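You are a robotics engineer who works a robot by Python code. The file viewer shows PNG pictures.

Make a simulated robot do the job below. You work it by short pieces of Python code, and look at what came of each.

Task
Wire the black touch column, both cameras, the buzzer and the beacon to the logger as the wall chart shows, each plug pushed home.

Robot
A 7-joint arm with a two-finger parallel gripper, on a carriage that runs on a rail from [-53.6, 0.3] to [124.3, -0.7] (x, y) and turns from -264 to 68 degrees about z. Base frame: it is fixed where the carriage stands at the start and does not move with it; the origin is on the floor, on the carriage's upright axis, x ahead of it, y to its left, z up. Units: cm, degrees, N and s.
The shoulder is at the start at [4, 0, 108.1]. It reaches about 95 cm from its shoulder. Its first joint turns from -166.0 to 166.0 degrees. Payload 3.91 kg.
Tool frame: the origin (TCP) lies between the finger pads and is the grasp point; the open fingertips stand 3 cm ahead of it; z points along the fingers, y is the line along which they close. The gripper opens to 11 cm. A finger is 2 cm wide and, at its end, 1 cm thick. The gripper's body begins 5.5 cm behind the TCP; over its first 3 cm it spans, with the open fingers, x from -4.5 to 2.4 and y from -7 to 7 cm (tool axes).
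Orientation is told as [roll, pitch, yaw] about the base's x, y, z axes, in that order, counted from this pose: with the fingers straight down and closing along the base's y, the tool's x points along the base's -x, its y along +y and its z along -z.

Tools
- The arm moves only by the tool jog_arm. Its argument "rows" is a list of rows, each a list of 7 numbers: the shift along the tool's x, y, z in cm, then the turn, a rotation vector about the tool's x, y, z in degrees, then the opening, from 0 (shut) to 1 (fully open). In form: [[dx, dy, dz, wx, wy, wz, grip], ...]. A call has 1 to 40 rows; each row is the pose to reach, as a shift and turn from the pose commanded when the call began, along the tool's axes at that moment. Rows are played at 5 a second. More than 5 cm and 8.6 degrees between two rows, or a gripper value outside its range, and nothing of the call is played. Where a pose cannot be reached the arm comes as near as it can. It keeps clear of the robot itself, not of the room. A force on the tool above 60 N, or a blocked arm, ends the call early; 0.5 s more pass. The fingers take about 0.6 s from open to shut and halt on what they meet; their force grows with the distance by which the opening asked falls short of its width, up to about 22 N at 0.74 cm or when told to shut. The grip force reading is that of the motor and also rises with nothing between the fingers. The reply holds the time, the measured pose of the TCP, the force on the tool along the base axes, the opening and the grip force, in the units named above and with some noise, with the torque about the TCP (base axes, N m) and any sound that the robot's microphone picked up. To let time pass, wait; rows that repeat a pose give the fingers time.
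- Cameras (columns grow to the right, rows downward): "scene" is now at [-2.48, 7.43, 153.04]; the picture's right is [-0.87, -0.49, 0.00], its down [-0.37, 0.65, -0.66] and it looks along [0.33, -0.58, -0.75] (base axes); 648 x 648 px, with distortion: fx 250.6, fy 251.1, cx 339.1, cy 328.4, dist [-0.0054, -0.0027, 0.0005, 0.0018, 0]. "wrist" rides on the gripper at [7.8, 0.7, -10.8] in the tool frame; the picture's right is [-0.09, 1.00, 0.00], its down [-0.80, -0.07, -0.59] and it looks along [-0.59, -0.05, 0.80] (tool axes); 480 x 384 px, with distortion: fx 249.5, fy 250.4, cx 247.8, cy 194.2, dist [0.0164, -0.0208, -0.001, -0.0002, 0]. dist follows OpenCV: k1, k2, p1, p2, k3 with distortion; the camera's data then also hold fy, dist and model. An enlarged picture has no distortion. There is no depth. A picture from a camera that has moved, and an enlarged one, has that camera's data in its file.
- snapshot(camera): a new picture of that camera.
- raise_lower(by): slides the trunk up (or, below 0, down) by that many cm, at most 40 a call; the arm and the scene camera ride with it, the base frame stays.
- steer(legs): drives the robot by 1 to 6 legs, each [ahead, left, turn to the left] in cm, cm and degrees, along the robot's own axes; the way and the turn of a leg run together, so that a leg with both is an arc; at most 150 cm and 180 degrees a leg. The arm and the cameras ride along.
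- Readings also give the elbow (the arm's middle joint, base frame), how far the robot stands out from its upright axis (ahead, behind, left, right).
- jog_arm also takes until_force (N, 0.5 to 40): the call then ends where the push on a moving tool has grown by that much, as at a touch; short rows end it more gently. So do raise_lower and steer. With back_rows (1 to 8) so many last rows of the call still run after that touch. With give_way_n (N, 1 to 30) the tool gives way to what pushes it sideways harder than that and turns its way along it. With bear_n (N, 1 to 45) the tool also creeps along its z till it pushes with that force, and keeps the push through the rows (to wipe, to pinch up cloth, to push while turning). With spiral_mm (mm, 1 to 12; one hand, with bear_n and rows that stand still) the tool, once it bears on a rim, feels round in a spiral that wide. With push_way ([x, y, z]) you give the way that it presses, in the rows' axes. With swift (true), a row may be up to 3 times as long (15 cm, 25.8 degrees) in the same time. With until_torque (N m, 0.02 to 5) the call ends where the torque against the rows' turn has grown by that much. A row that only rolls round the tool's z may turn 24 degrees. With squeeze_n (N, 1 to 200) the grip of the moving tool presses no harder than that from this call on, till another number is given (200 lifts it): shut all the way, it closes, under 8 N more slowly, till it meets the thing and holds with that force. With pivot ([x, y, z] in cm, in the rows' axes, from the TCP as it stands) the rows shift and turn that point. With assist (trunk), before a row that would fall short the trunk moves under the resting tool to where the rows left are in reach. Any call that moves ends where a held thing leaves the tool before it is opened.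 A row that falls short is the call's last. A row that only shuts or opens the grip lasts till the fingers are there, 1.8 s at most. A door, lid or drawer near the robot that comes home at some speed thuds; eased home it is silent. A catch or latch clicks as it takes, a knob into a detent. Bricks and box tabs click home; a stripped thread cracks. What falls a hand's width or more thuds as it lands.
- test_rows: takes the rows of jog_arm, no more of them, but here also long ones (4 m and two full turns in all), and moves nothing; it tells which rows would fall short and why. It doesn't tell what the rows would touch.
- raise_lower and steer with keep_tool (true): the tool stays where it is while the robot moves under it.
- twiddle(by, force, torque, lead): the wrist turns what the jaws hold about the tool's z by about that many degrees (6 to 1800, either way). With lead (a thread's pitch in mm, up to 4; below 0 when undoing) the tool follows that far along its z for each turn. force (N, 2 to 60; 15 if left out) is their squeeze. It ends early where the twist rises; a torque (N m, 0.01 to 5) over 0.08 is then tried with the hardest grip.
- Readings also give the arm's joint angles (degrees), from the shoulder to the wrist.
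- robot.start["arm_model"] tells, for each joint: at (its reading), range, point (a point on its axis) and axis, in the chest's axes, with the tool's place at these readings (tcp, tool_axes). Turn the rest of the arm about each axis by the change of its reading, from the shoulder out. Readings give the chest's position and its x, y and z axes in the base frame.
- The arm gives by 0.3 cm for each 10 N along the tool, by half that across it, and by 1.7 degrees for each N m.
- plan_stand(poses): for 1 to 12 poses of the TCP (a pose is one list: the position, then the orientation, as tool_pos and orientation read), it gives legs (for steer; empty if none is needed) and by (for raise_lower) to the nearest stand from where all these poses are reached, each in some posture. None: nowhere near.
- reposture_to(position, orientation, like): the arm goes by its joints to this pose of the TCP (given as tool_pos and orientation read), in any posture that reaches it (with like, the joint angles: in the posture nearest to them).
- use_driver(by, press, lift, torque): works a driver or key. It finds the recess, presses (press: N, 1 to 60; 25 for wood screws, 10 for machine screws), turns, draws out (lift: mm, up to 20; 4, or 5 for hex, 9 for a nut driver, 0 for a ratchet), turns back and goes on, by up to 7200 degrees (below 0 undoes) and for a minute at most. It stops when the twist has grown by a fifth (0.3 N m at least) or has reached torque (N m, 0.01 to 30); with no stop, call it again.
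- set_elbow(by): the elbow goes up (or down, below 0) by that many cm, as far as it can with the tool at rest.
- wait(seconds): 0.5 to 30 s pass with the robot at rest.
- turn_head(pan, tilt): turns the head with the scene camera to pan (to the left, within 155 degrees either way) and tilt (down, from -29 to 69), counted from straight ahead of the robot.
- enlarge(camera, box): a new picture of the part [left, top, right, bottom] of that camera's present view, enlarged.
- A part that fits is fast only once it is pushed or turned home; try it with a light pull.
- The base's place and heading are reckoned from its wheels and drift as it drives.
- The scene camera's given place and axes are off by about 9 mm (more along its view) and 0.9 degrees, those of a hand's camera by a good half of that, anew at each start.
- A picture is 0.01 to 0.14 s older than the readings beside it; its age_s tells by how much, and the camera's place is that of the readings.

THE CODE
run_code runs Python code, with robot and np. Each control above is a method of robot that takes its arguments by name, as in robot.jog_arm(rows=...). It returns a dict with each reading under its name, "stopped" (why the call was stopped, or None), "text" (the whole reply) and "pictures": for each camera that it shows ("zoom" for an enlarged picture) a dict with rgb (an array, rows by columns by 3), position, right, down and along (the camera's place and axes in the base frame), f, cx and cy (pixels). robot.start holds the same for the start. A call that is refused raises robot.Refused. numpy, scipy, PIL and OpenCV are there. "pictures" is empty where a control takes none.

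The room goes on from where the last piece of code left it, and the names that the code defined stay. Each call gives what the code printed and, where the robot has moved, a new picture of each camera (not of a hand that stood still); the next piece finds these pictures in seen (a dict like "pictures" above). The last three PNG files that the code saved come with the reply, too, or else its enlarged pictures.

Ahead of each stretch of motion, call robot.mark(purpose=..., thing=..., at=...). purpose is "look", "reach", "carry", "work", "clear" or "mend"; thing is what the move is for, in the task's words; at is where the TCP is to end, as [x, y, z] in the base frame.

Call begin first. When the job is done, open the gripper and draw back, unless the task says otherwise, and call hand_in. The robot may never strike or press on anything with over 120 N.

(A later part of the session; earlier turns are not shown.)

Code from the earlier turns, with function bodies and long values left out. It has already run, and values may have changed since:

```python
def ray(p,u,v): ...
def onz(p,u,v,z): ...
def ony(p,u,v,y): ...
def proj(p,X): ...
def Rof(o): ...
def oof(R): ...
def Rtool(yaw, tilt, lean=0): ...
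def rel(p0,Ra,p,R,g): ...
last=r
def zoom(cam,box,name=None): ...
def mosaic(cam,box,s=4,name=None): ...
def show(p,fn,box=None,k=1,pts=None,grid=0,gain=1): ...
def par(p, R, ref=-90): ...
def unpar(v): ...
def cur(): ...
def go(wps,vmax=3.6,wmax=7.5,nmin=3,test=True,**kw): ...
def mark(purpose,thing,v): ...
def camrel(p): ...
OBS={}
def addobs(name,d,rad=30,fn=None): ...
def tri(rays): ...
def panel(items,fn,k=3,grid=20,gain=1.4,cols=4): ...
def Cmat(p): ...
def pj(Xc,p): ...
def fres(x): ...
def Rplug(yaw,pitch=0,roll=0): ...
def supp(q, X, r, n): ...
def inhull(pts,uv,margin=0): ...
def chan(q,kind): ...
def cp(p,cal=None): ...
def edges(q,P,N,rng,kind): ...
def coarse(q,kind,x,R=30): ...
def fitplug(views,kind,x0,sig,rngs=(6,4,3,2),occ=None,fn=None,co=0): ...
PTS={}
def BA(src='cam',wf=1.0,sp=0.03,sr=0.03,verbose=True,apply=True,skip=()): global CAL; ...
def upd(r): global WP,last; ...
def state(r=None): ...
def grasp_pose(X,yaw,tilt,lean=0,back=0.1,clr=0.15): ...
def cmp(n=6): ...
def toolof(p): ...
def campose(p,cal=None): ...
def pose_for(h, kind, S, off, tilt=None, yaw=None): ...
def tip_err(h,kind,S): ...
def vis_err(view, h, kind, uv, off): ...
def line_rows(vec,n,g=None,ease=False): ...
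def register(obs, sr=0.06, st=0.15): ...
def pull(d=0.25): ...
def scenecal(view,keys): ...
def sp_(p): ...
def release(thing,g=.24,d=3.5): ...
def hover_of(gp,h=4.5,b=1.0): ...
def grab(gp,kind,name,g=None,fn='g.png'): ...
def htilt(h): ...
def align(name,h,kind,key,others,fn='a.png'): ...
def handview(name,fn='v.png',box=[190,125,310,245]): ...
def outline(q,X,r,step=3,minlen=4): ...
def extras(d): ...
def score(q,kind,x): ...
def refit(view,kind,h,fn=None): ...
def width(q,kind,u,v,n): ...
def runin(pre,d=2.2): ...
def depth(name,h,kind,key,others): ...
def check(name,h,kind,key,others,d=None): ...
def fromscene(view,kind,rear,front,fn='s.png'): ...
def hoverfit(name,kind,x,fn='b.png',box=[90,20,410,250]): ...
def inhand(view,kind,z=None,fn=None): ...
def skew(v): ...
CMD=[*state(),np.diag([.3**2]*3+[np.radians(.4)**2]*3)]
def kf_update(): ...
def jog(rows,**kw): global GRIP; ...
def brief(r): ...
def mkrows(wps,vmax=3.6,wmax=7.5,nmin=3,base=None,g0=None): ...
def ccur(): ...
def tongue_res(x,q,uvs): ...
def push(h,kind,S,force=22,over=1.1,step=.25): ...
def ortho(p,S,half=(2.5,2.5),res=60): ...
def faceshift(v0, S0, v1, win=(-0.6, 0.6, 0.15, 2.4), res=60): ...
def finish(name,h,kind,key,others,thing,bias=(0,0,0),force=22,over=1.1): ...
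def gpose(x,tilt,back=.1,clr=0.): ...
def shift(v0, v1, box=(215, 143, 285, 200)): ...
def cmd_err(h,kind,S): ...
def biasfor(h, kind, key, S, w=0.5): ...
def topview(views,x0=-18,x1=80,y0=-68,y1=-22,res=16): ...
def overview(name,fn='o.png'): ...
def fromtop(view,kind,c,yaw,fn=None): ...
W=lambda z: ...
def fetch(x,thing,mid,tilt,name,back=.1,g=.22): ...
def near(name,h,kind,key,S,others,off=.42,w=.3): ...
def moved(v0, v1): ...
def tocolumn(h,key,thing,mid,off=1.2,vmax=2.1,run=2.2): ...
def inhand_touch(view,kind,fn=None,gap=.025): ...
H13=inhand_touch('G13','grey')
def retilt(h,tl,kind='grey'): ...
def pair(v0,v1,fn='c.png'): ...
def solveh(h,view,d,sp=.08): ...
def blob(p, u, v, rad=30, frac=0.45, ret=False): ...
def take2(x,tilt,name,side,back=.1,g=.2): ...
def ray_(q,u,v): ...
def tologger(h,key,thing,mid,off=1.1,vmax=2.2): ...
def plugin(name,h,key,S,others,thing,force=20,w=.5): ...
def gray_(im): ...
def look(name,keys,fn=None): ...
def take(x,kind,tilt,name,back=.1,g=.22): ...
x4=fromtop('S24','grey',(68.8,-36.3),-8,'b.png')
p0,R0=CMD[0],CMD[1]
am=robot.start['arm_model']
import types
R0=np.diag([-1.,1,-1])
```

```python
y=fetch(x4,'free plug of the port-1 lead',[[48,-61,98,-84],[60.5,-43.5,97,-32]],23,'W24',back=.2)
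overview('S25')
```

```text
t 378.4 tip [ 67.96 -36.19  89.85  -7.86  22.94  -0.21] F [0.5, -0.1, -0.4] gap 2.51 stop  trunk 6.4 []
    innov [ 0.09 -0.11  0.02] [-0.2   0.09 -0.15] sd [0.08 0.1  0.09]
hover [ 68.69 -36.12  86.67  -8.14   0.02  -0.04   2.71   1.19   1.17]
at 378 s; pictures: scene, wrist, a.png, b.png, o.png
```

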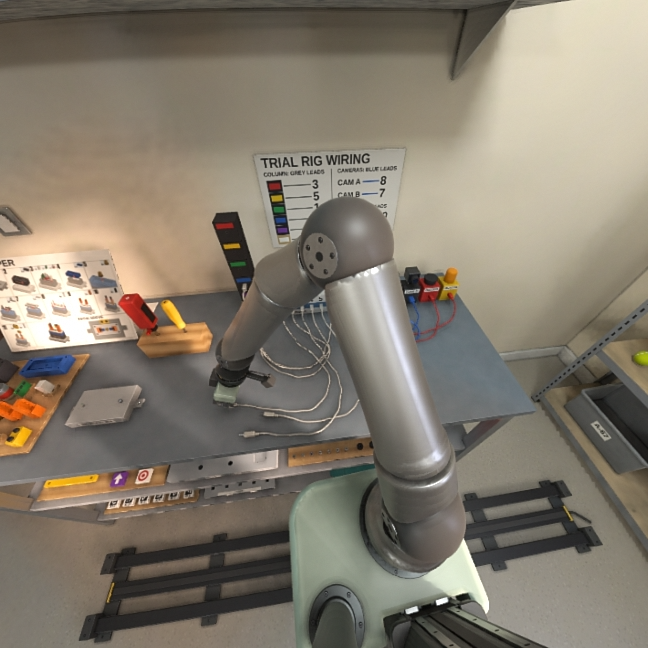

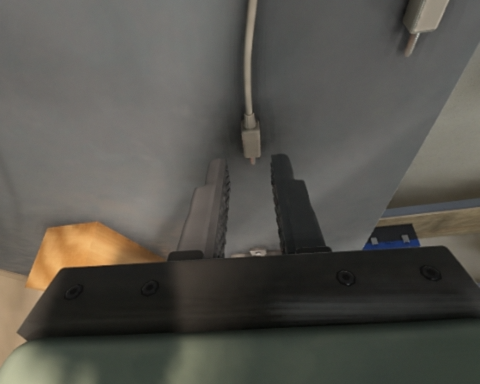

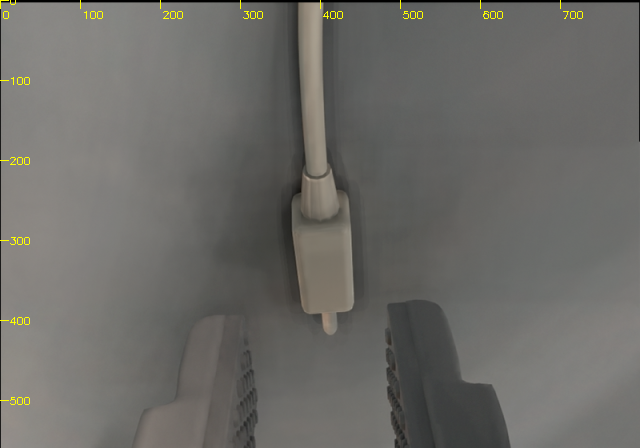

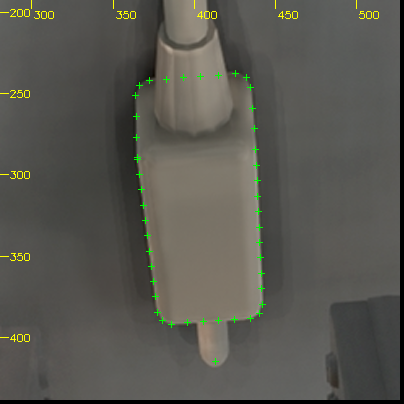

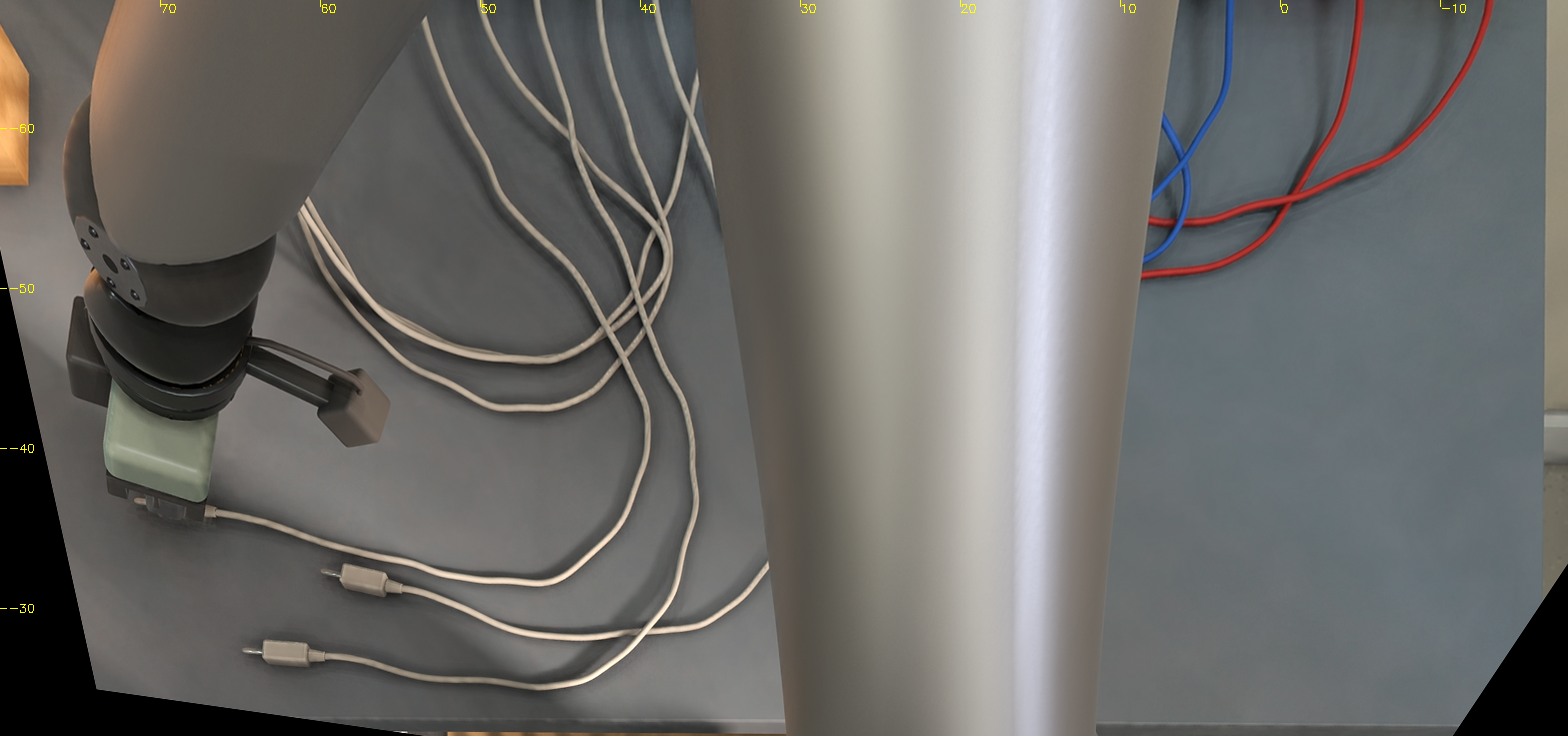

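```python
H=take(y,'grey',23,'G19',back=.15); print(H)
```

```text
t 380.8 tip [ 68.61 -36.16  86.47  -8.02  23.01  -0.13] F [-0.4, 0.0, 0.8] gap 2.51 stop stopped in row 9: the force on the tool changed  trunk 6.4 []
    innov [ 0.06 -0.06  0.  ] [-0.13  0.01  0.12] sd [0.08 0.09 0.14]
height over touch 0.04
t 381.4 tip [ 68.57 -36.15  86.47  -8.03  23.    -0.13] F [0.32, 0.02, 0.09] gap 1.1 stop  trunk 6.4 []
scores [32.9, 32.9, 32.8, 32.8, 32.8] plug [ 68.85 -36.2   86.64  -8.42   0.27  -0.09   2.73   1.17   1.2 ] in hand [-0.33 -0.01  2.95] axis [-0.92 -0.01  0.39] tilt 22.72
(array([-0.33, -0.01,  2.95]), array([[-0.92, -0.01, -0.39],
       [-0.01,  1.  , -0.  ],
       [ 0.39,  0.  , -0.92]]))
at 381 s; pictures: scene, wrist, gv.png, g.png
```

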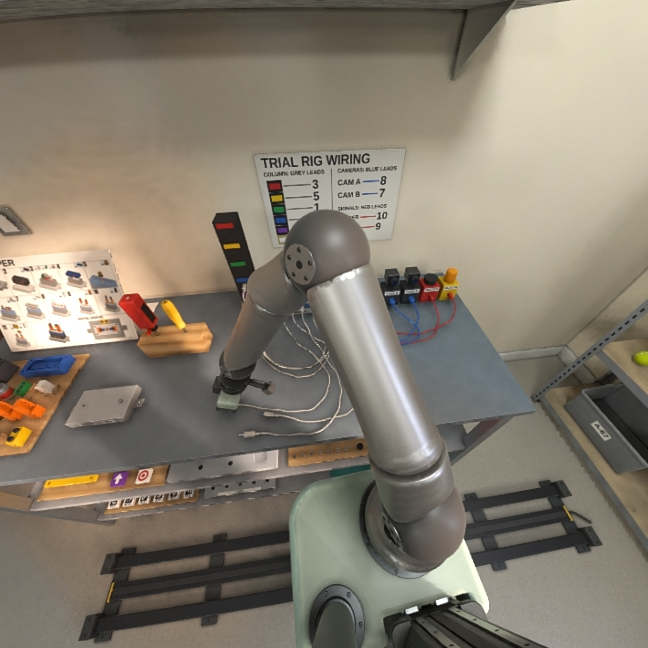

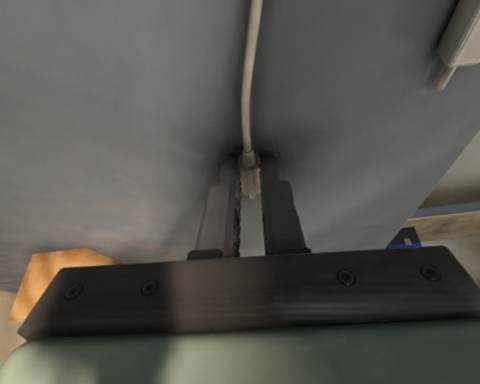

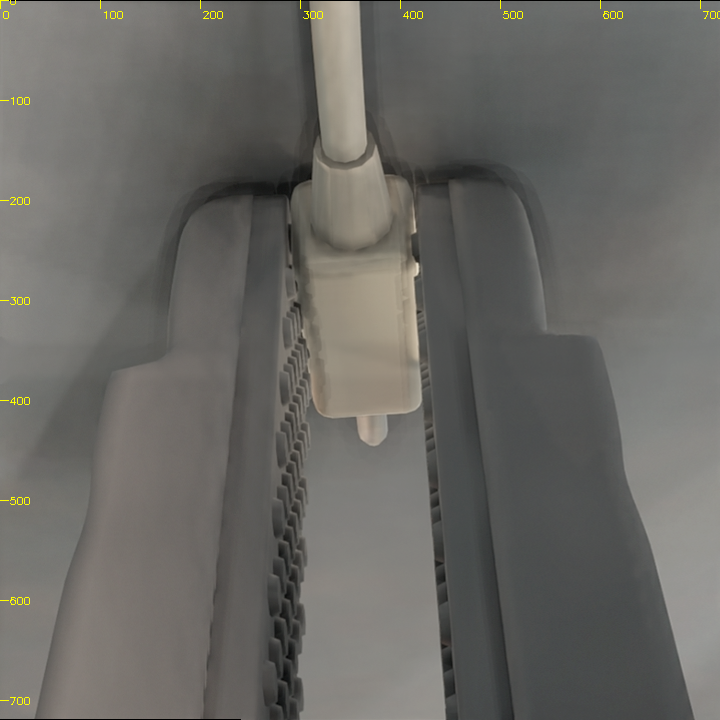

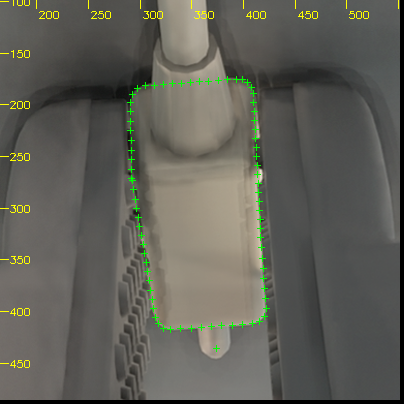

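```python
z=PTS['green'][2]
tocolumn(H,'green','port-1 lead to the green socket',[[67,-41.5,93.5,-28],[64.5,-52.5,104.5,-70],[63.5,-60.5,z-.2,-88]],off=1.3)
handview('P18'); pair('G19','P18')
S=align('P18',H,'grey','green',['blueL','blueR','purpleL','purpleR','d1','d3'])
```

```text
t 386.3 tip [ 63.55 -66.05 108.   -90.36  22.71  -0.23] F [-0.2, 0.0, 0.0] gap 1.09 stop  trunk 6.4 []
    innov [ 0.05 -0.25  0.25] [0.01 0.23 0.04] sd [0.08 0.08 0.1 ]
[('blueL', 0.79), ('blueR', 0.55), ('purpleL', 0.99), ('purpleR', 1.0), ('d1', 0.99), ('d3', 0.99)]
reg [-0.04  0.07 -0.02  0.    0.02 -0.02] res [ 0.34 -0.63 -0.04  0.51  0.23  0.41 -0.43 -0.04 -0.34 -0.16]
socket [ 63.49 -70.21 107.97] map [ 63.49 -70.21 107.95] err [-1.12  0.01  0.21]
at 386 s; pictures: scene, wrist, v.png, c.png, a.png
```

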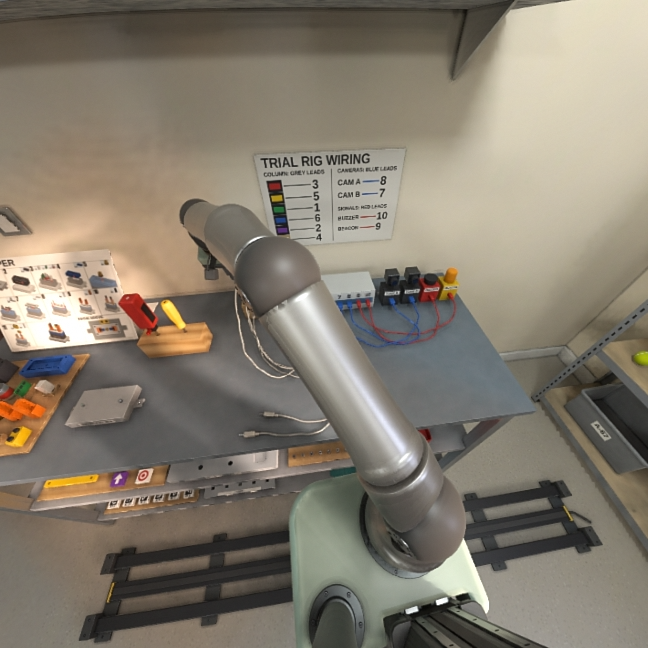

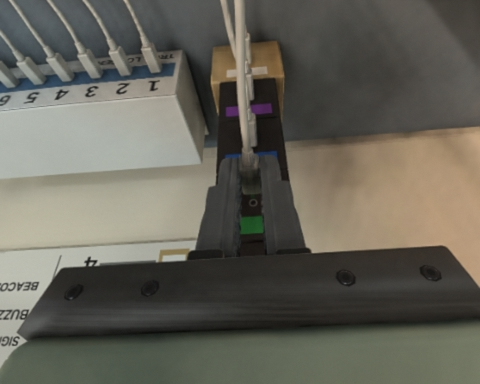

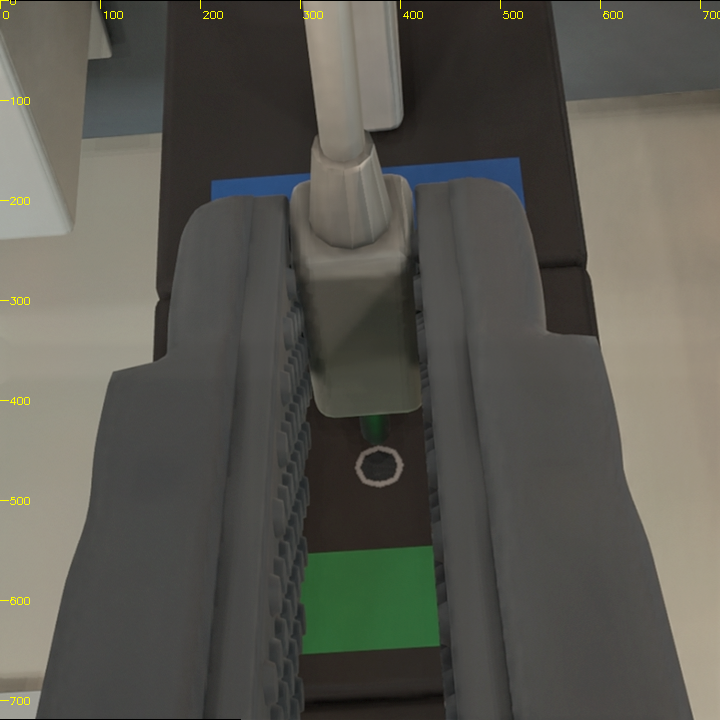

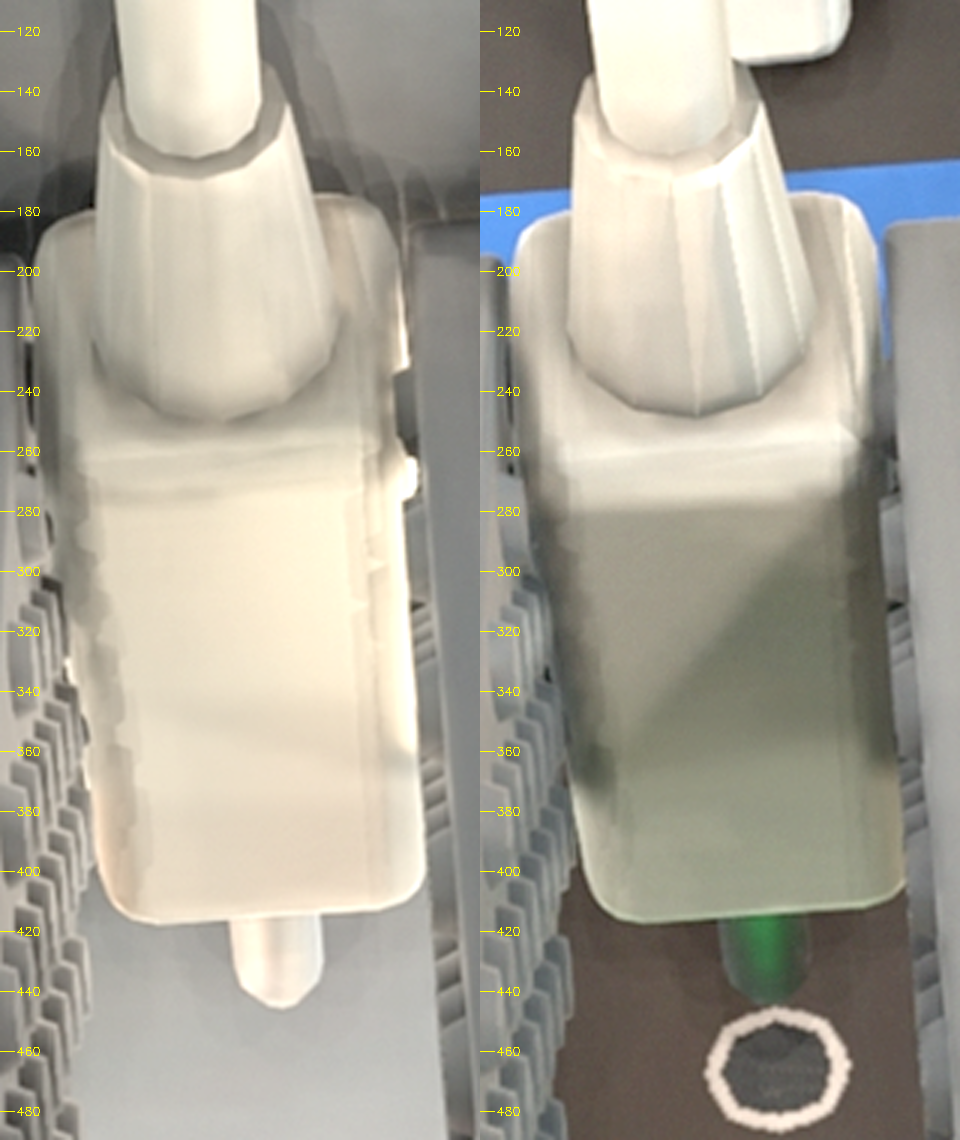

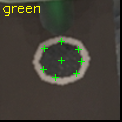

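```python
ok=plugin('R18',H,'green',S,['blueL','blueR','purpleL','purpleR','d1','d3'],'port-1 lead into the green socket',w=.5)
```

```text
seen [-1.12  0.01  0.21] cmd [-1.22  0.04  0.12]
t 387.6 tip [ 63.4  -66.76 107.72 -90.39  22.65  -0.21] F [0.1, 0.4, -0.6] gap 1.09 stop  trunk 6.4 []
    innov [-0.11 -0.08  0.01] [0.08 0.21 0.01] sd [0.07 0.07 0.08]
[('blueL', 0.86), ('blueR', 0.72), ('purpleL', 1.0), ('purpleR', 1.0), ('d1', 0.99), ('d3', 0.99)]
reg [ 0.07  0.05  0.02  0.    0.   -0.  ] res 0.4 err [-0.39 -0.03 -0.02]
seen [-0.39 -0.03 -0.02] cmd [-0.4  -0.   -0.05]
push from 0.4 corr [ 0.02 -0.    0.03  0.02  0.02  0.03]
t 390.5 tip [ 63.59 -68.41 107.73 -90.36  21.85   0.12] F [-0.5, 4.8, 1.0] gap 1.09 stop stopped in row 12: the force on the tool changed trunk 6.4 ['heard: snap']
[('blueL', 1.0), ('blueR', 1.0), ('purpleL', 1.0), ('purpleR', 0.99), ('d1', 0.99), ('d3', 0.99)]
depth [ 1.42 -0.02 -0.02] res 0.4 marks 6
t 391.4 tip [ 63.53 -68.55 107.7  -90.07  22.94   0.1 ] F [2.37, -5.66, -1.01] gap 1.09 stop  trunk 6.4 []
[('blueL', 1.0), ('blueR', 1.0), ('purpleL', 1.0), ('purpleR', 1.0), ('d1', 0.99), ('d3', 0.99)]
depth [ 1.4  -0.03  0.  ] res 0.5 marks 6
HOME
at 391 s; pictures: scene, wrist, v.png
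```

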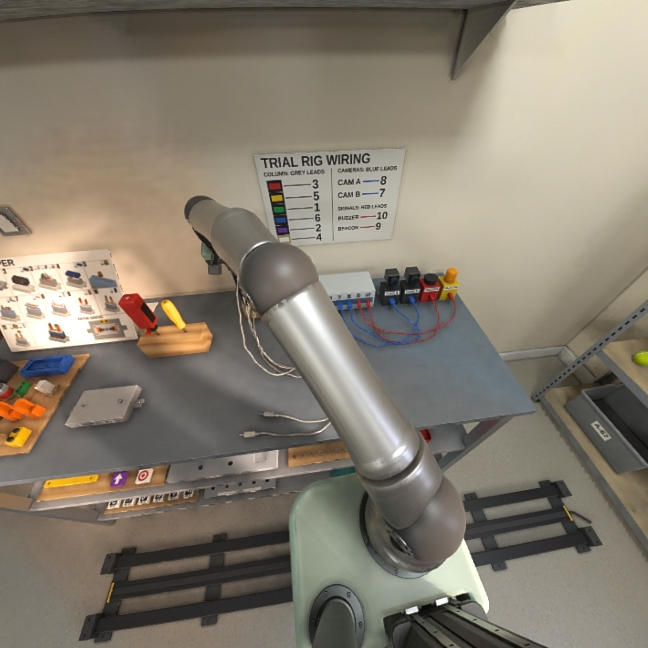

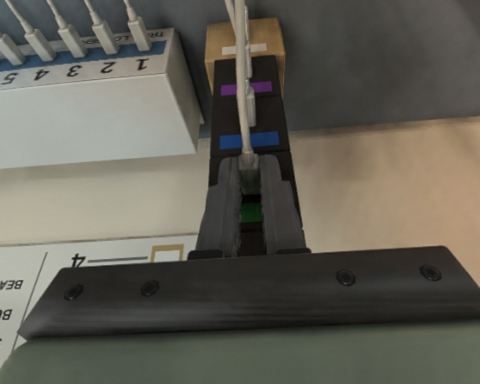

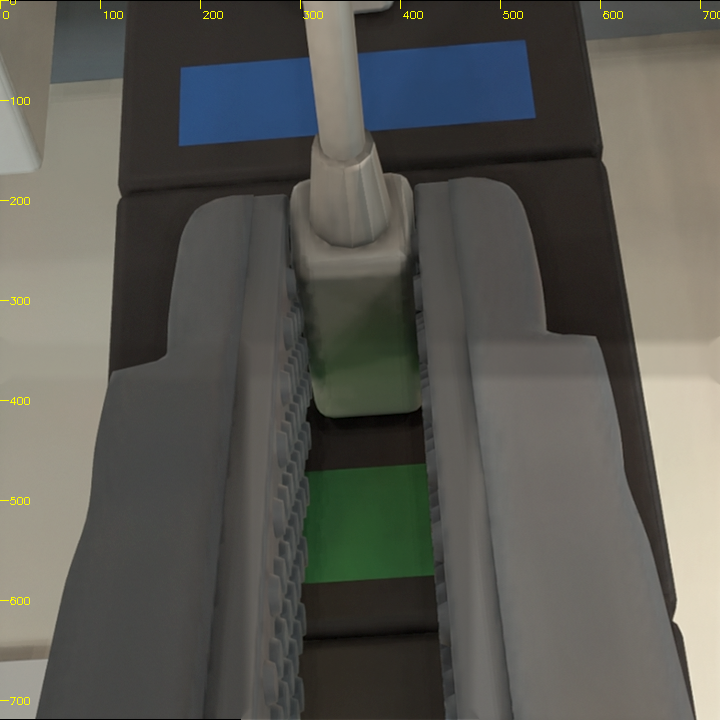

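```python
release('port-1 lead at the green socket',g=.18)
ob=look('C15',['yellow','blueL','blueR','purpleL','purpleR','d1','d3'],'c.png')
x,e=register([o for o in ob if o[1]!='yellow']); print(x,e)
print(ony(cp('C15_yellow'),*OBS[('C15_yellow','yellow')],PTS['yellow'][1]-x[1])+x[:3],PTS['yellow'])
overview('S26')
x5=fromtop('S26','grey',(57.1,-31.7),-14,'b.png')
```

```text
t 393.3 tip [ 63.38 -66.87 111.03 -90.04  23.     0.16] F [0.0, 0.3, -0.4] gap 1.99 stop  trunk 6.4 []
    innov [-0.16 -0.15  0.06] [-0.28 -0.16  0.36] sd [0.08 0.14 0.08]
[('blueL', 1.0), ('blueR', 1.0), ('purpleL', 1.0), ('purpleR', 1.0), ('d1', 0.99), ('d3', 0.99)]
[ 0.02  0.05  0.07  0.01  0.01 -0.02] [-0.14 -0.12  0.39 -0.25 -0.07  0.43  0.28  0.43 -0.26 -0.28 -0.27 -0.16]
[ 63.44 -70.14 113.98] [ 63.45 -70.14 113.93]
scene [ 57.19 -31.62  86.58 -12.64]
at 393 s; pictures: scene, wrist, c.png, o.png, b.png
```

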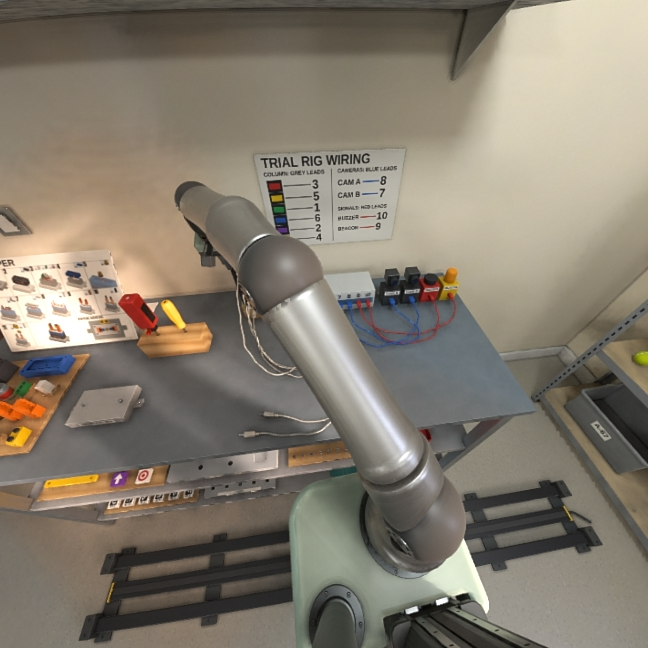

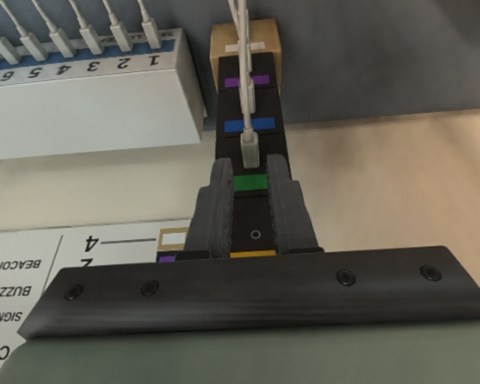

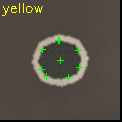

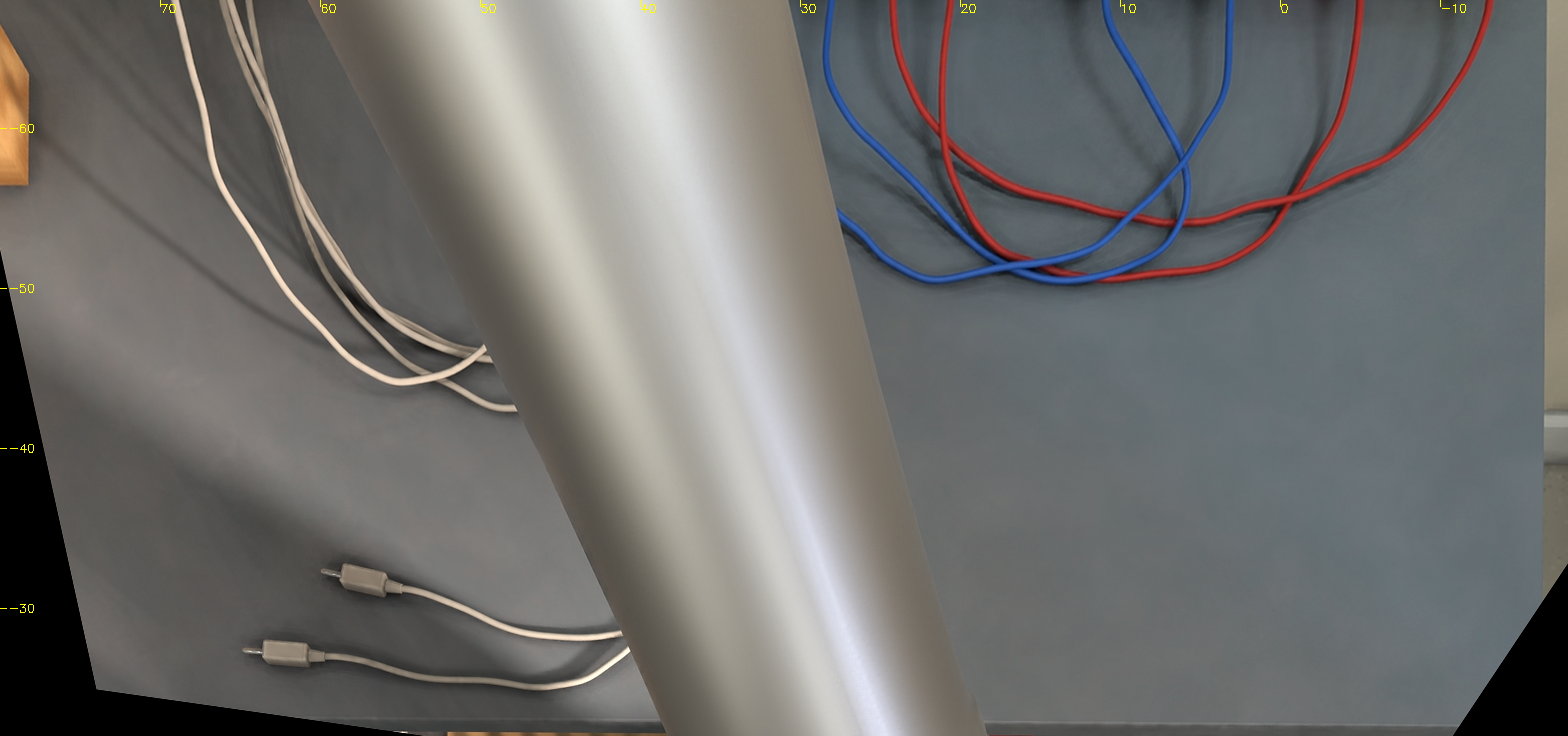

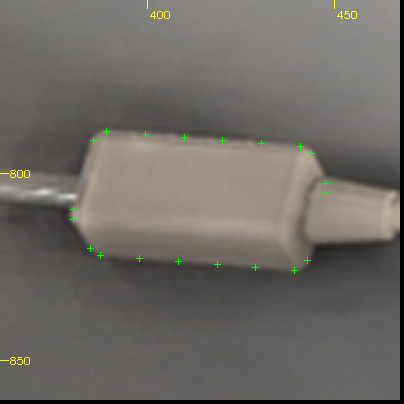

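```python
y=fetch(x5,'free plug of the port-5 lead',[[62.8,-58,111,-82],[58.2,-39.5,99.5,-32]],23,'W25',back=.15)
overview('S27')
```

```text
t 396.9 tip [ 56.53 -31.62  89.77 -12.86  22.91  -0.21] F [0.2, 0.3, 0.7] gap 2.5 stop  trunk 6.4 []
    innov [ 0.18 -0.17 -0.06] [-0.18  0.14 -0.22] sd [0.09 0.1  0.09]
hover [ 57.13 -31.61  86.65 -12.3    0.     0.42   2.71   1.18   1.17]
at 397 s; pictures: scene, wrist, a.png, b.png, o.png
```

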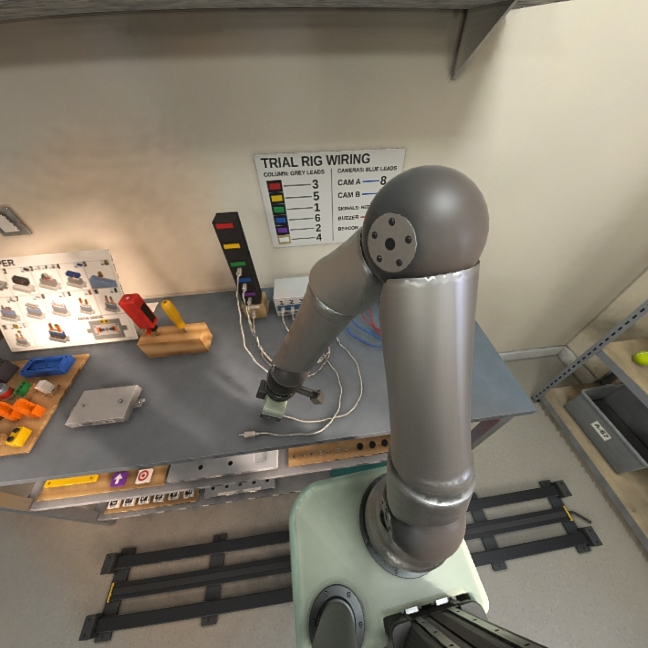

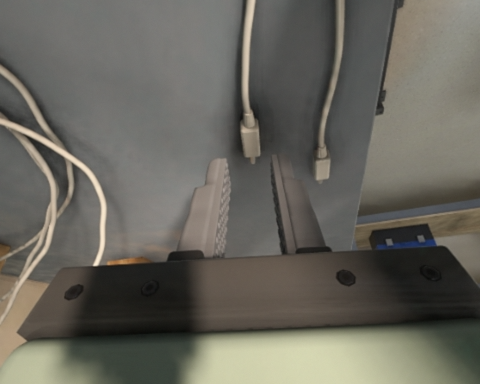

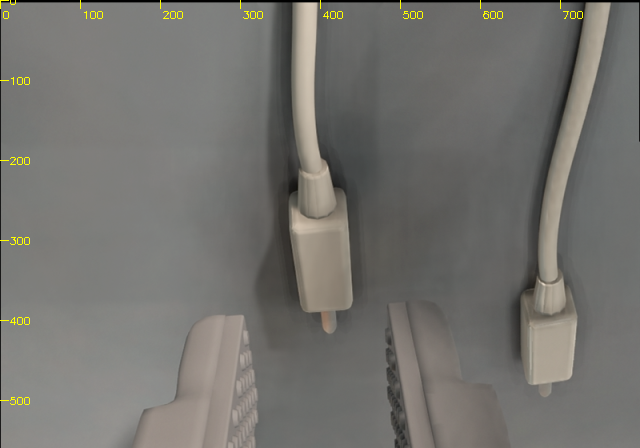

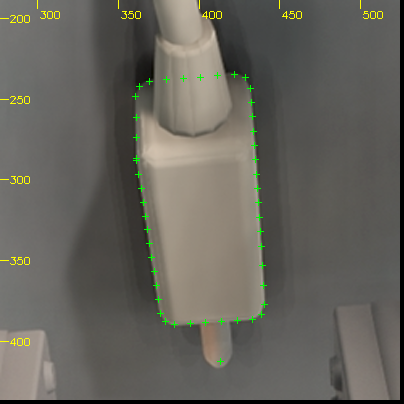

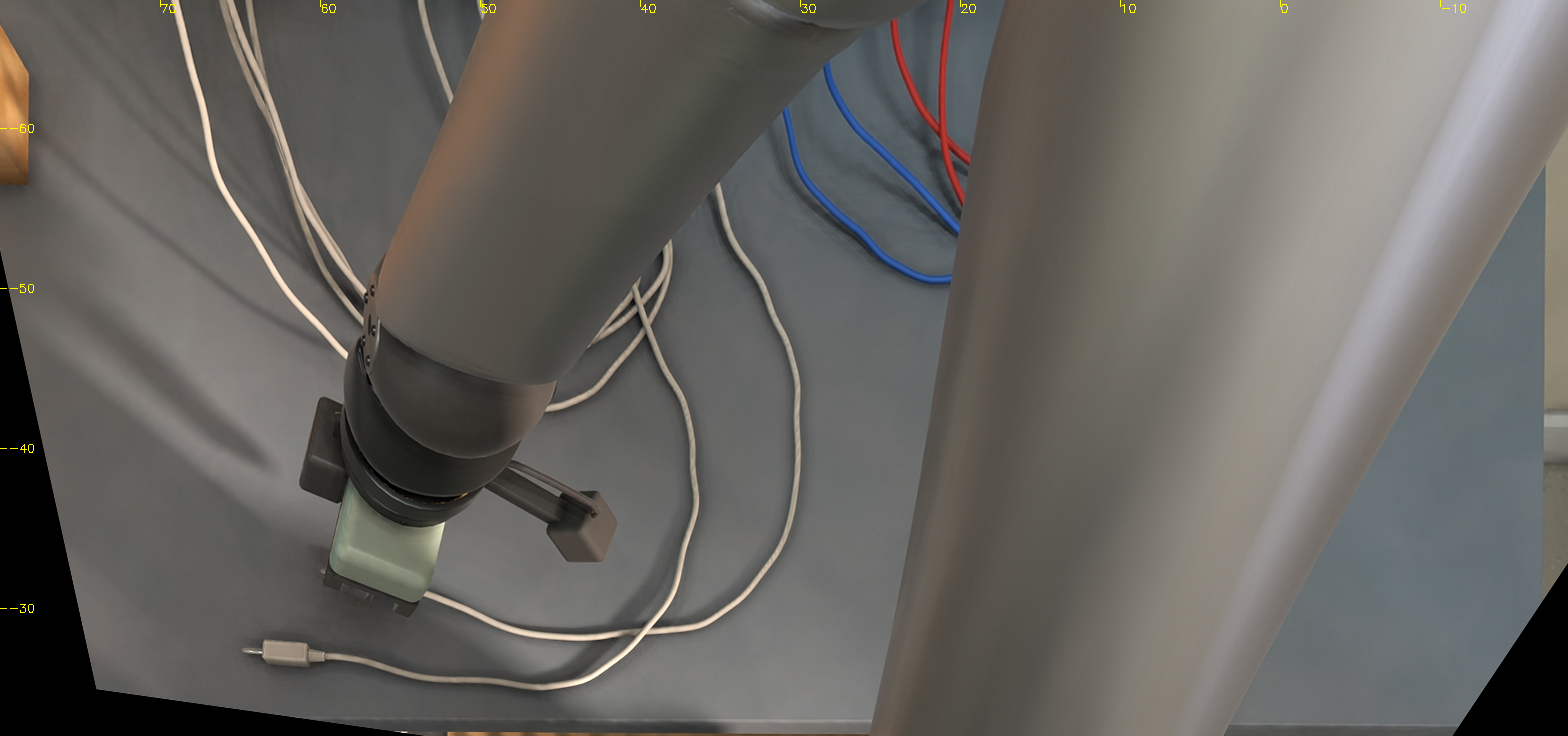

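```python
H=take(y,'grey',23,'G20',back=.17); print(H)
```

```text
t 399.4 tip [ 57.05 -31.57  86.42 -12.48  22.86  -0.14] F [0.0, 0.3, 0.1] gap 2.5 stop stopped in row 8: the force on the tool changed  trunk 6.4 []
    innov [0.09 0.02 0.  ] [-0.11  0.17 -0.18] sd [0.08 0.09 0.14]
height over touch -0.01
t 399.9 tip [ 57.05 -31.57  86.42 -12.48  22.86  -0.15] F [0.27, 0.12, -0.12] gap 1.1 stop  trunk 6.4 []
scores [29.8, 28.8, 28.8, 29.8, 22.0] plug [ 57.27 -31.62  86.59 -12.98   0.13  -0.12   2.72   1.15   1.19] in hand [-0.28  0.    2.93] axis [-0.92 -0.01  0.39] tilt 22.73
(array([-0.28,  0.  ,  2.93]), array([[-0.92, -0.01, -0.39],
       [-0.01,  1.  , -0.  ],
       [ 0.39,  0.  , -0.92]]))
at 400 s; pictures: scene, wrist, gv.png, g.png
```

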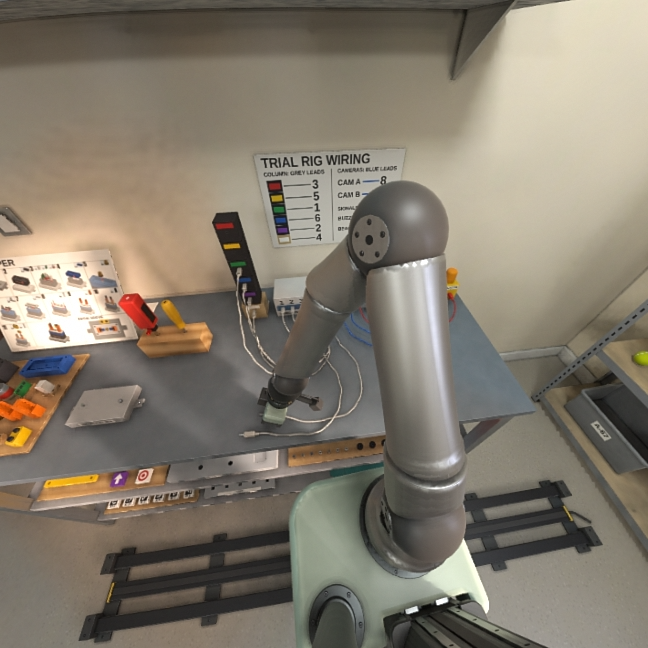

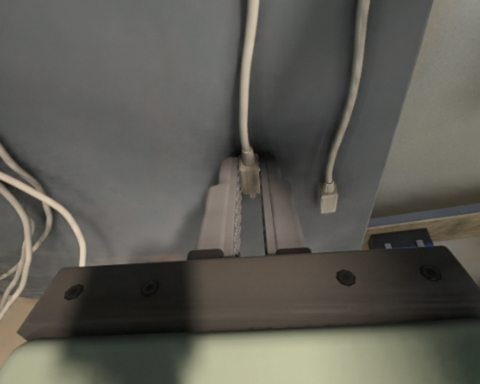

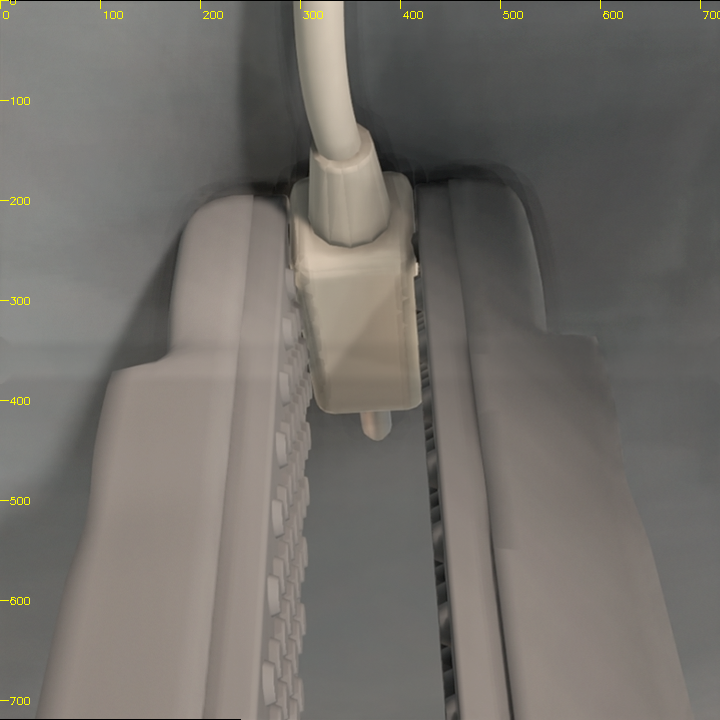

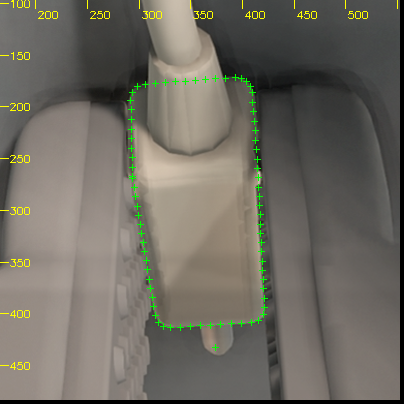

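```python
z=PTS['yellow'][2]
tocolumn(H,'yellow','port-5 lead to the yellow socket',[[58.3,-38,91.5,-30],[61,-45,101.5,-55],[63,-53.5,111.5,-78],[63.5,-61,z-.2,-89]],off=1.3,vmax=2.0)
handview('P19'); pair('G20','P19')
LMK=['greenL','greenR','blueL','blueR','purpleL','purpleR','d1','d3']
S=align('P19',H,'grey','yellow',LMK)
```

```text
t 405.6 tip [ 63.41 -65.91 113.54 -90.04  22.6   -0.1 ] F [-0.7, 0.5, -0.4] gap 1.1 stop  trunk 6.4 []
    innov [-0.09 -0.06 -0.22] [0.13 0.1  0.36] sd [0.09 0.08 0.1 ]
[('greenL', 0.74), ('greenR', 0.45), ('blueL', 1.0), ('blueR', 0.89), ('purpleL', 1.0), ('purpleR', 0.59), ('d1', 0.99), ('d3', 0.99)]
reg [-0.04  0.1   0.03  0.01  0.03 -0.03] res [ 0.2  -0.59 -0.02  0.43  0.58  0.18  0.    0.58 -0.47 -0.31 -0.64 -0.2 ]
socket [ 63.49 -70.23 113.91] map [ 63.49 -70.23 113.9 ] err [-1.34 -0.11 -0.21]
at 406 s; pictures: scene, wrist, v.png, c.png, a.png
```

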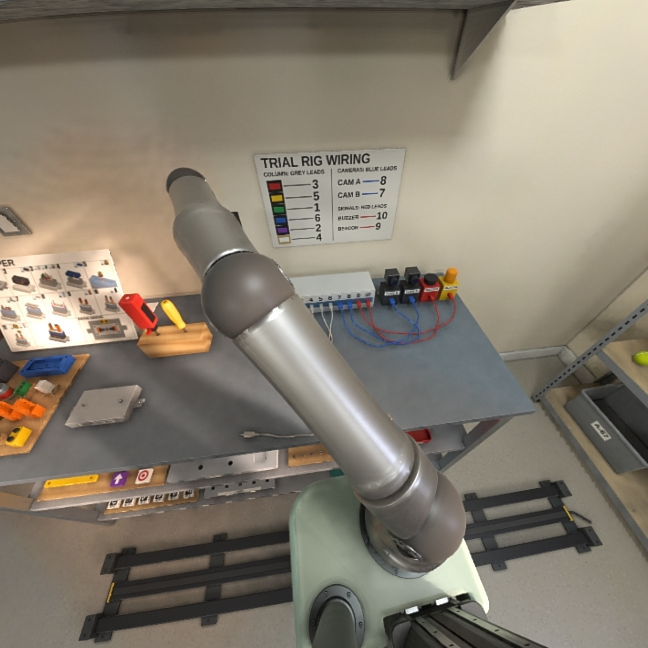

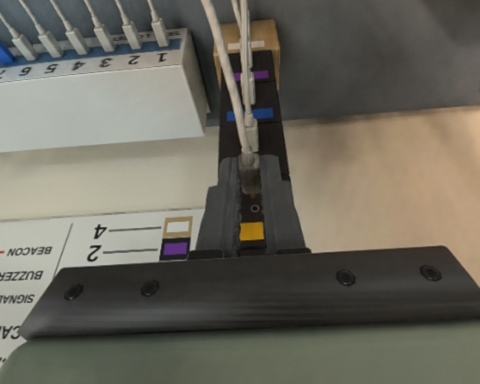

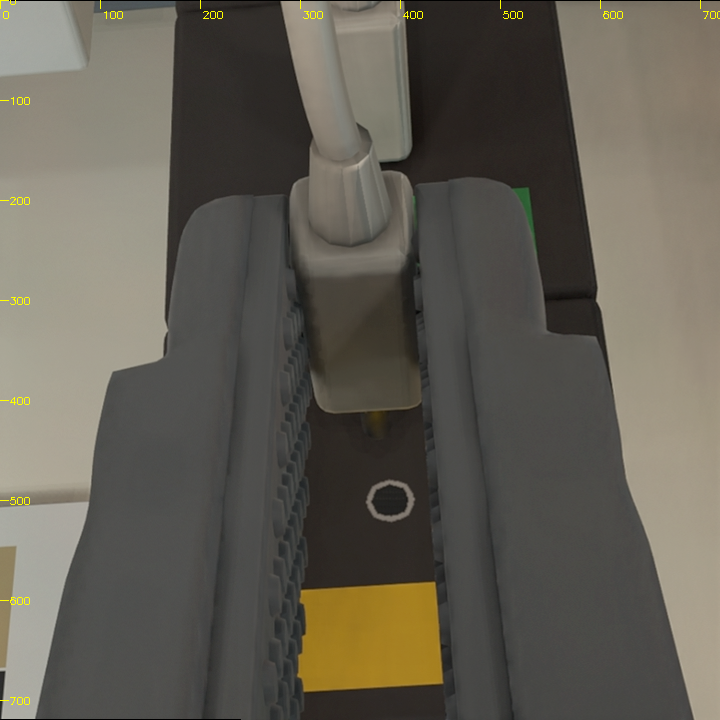

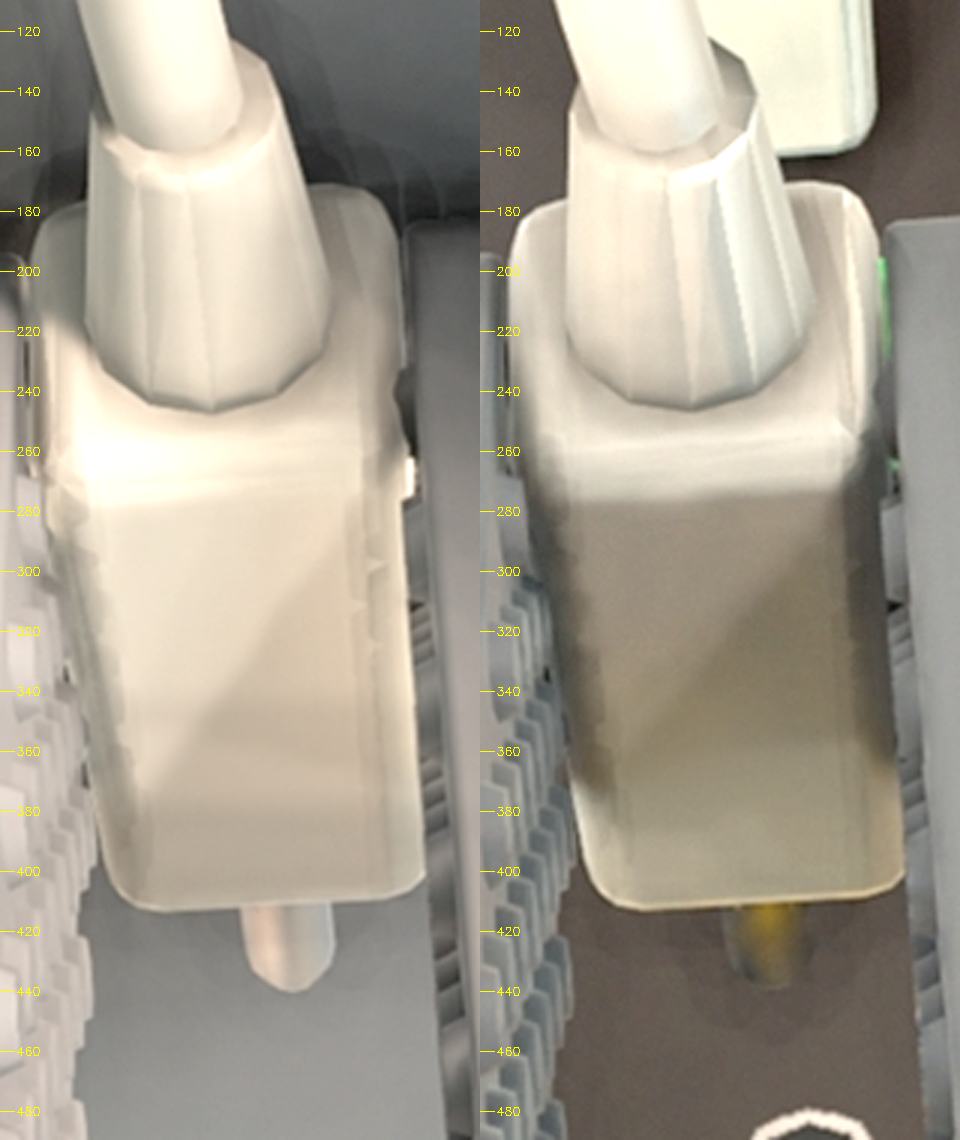

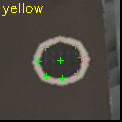

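```python
ok=plugin('R19',H,'yellow',S,LMK,'port-5 lead into the yellow socket',w=.5)
```

```text
seen [-1.34 -0.11 -0.21] cmd [-1.27  0.01 -0.14]
t 407.1 tip [ 63.74 -66.6  113.85 -90.62  22.71  -0.1 ] F [0.5, 0.5, -0.2] gap 1.1 stop  trunk 6.4 []
    innov [0.19 0.14 0.06] [ 0.02  0.1  -0.22] sd [0.07 0.07 0.08]
[('greenL', 0.86), ('greenR', 0.74), ('blueL', 1.0), ('blueR', 0.88), ('purpleL', 0.99), ('purpleR', 0.56), ('d1', 0.99), ('d3', 0.99)]
reg [-0.27 -0.06 -0.05 -0.01  0.02  0.01] res 0.4 err [-0.5  -0.04  0.04]
seen [-0.5  -0.04  0.04] cmd [-0.45  0.1   0.06]
push from 0.45 corr [-0.    0.   -0.05  0.02 -0.02  0.04]
t 410.1 tip [ 63.46 -68.56 113.83 -90.45  21.75   0.05] F [-0.1, 4.3, 1.4] gap 1.1 stop stopped in row 12: the force on the tool changed trunk 6.4 ['heard: snap']
[('greenL', 0.99), ('greenR', 1.0), ('blueL', 1.0), ('blueR', 0.8), ('purpleL', 1.0), ('purpleR', 0.55), ('d1', 0.99), ('d3', 0.99)]
depth [ 1.41 -0.03  0.02] res 0.5 marks 6
t 410.9 tip [ 63.58 -68.59 113.73 -90.45  22.93  -0.03] F [0.13, -2.58, 1.11] gap 1.1 stop  trunk 6.4 []
    innov [-0.01 -0.35 -0.04] [-0.19  0.03 -0.05] sd [0.08 0.14 0.08]
[('greenL', 1.0), ('greenR', 1.0), ('blueL', 1.0), ('blueR', 0.79), ('purpleL', 1.0), ('purpleR', 0.56), ('d1', 0.99), ('d3', 0.98)]
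depth [ 1.4  -0.03  0.03] res 0.5 marks 6
HOME
at 411 s; pictures: scene, wrist, v.png
```

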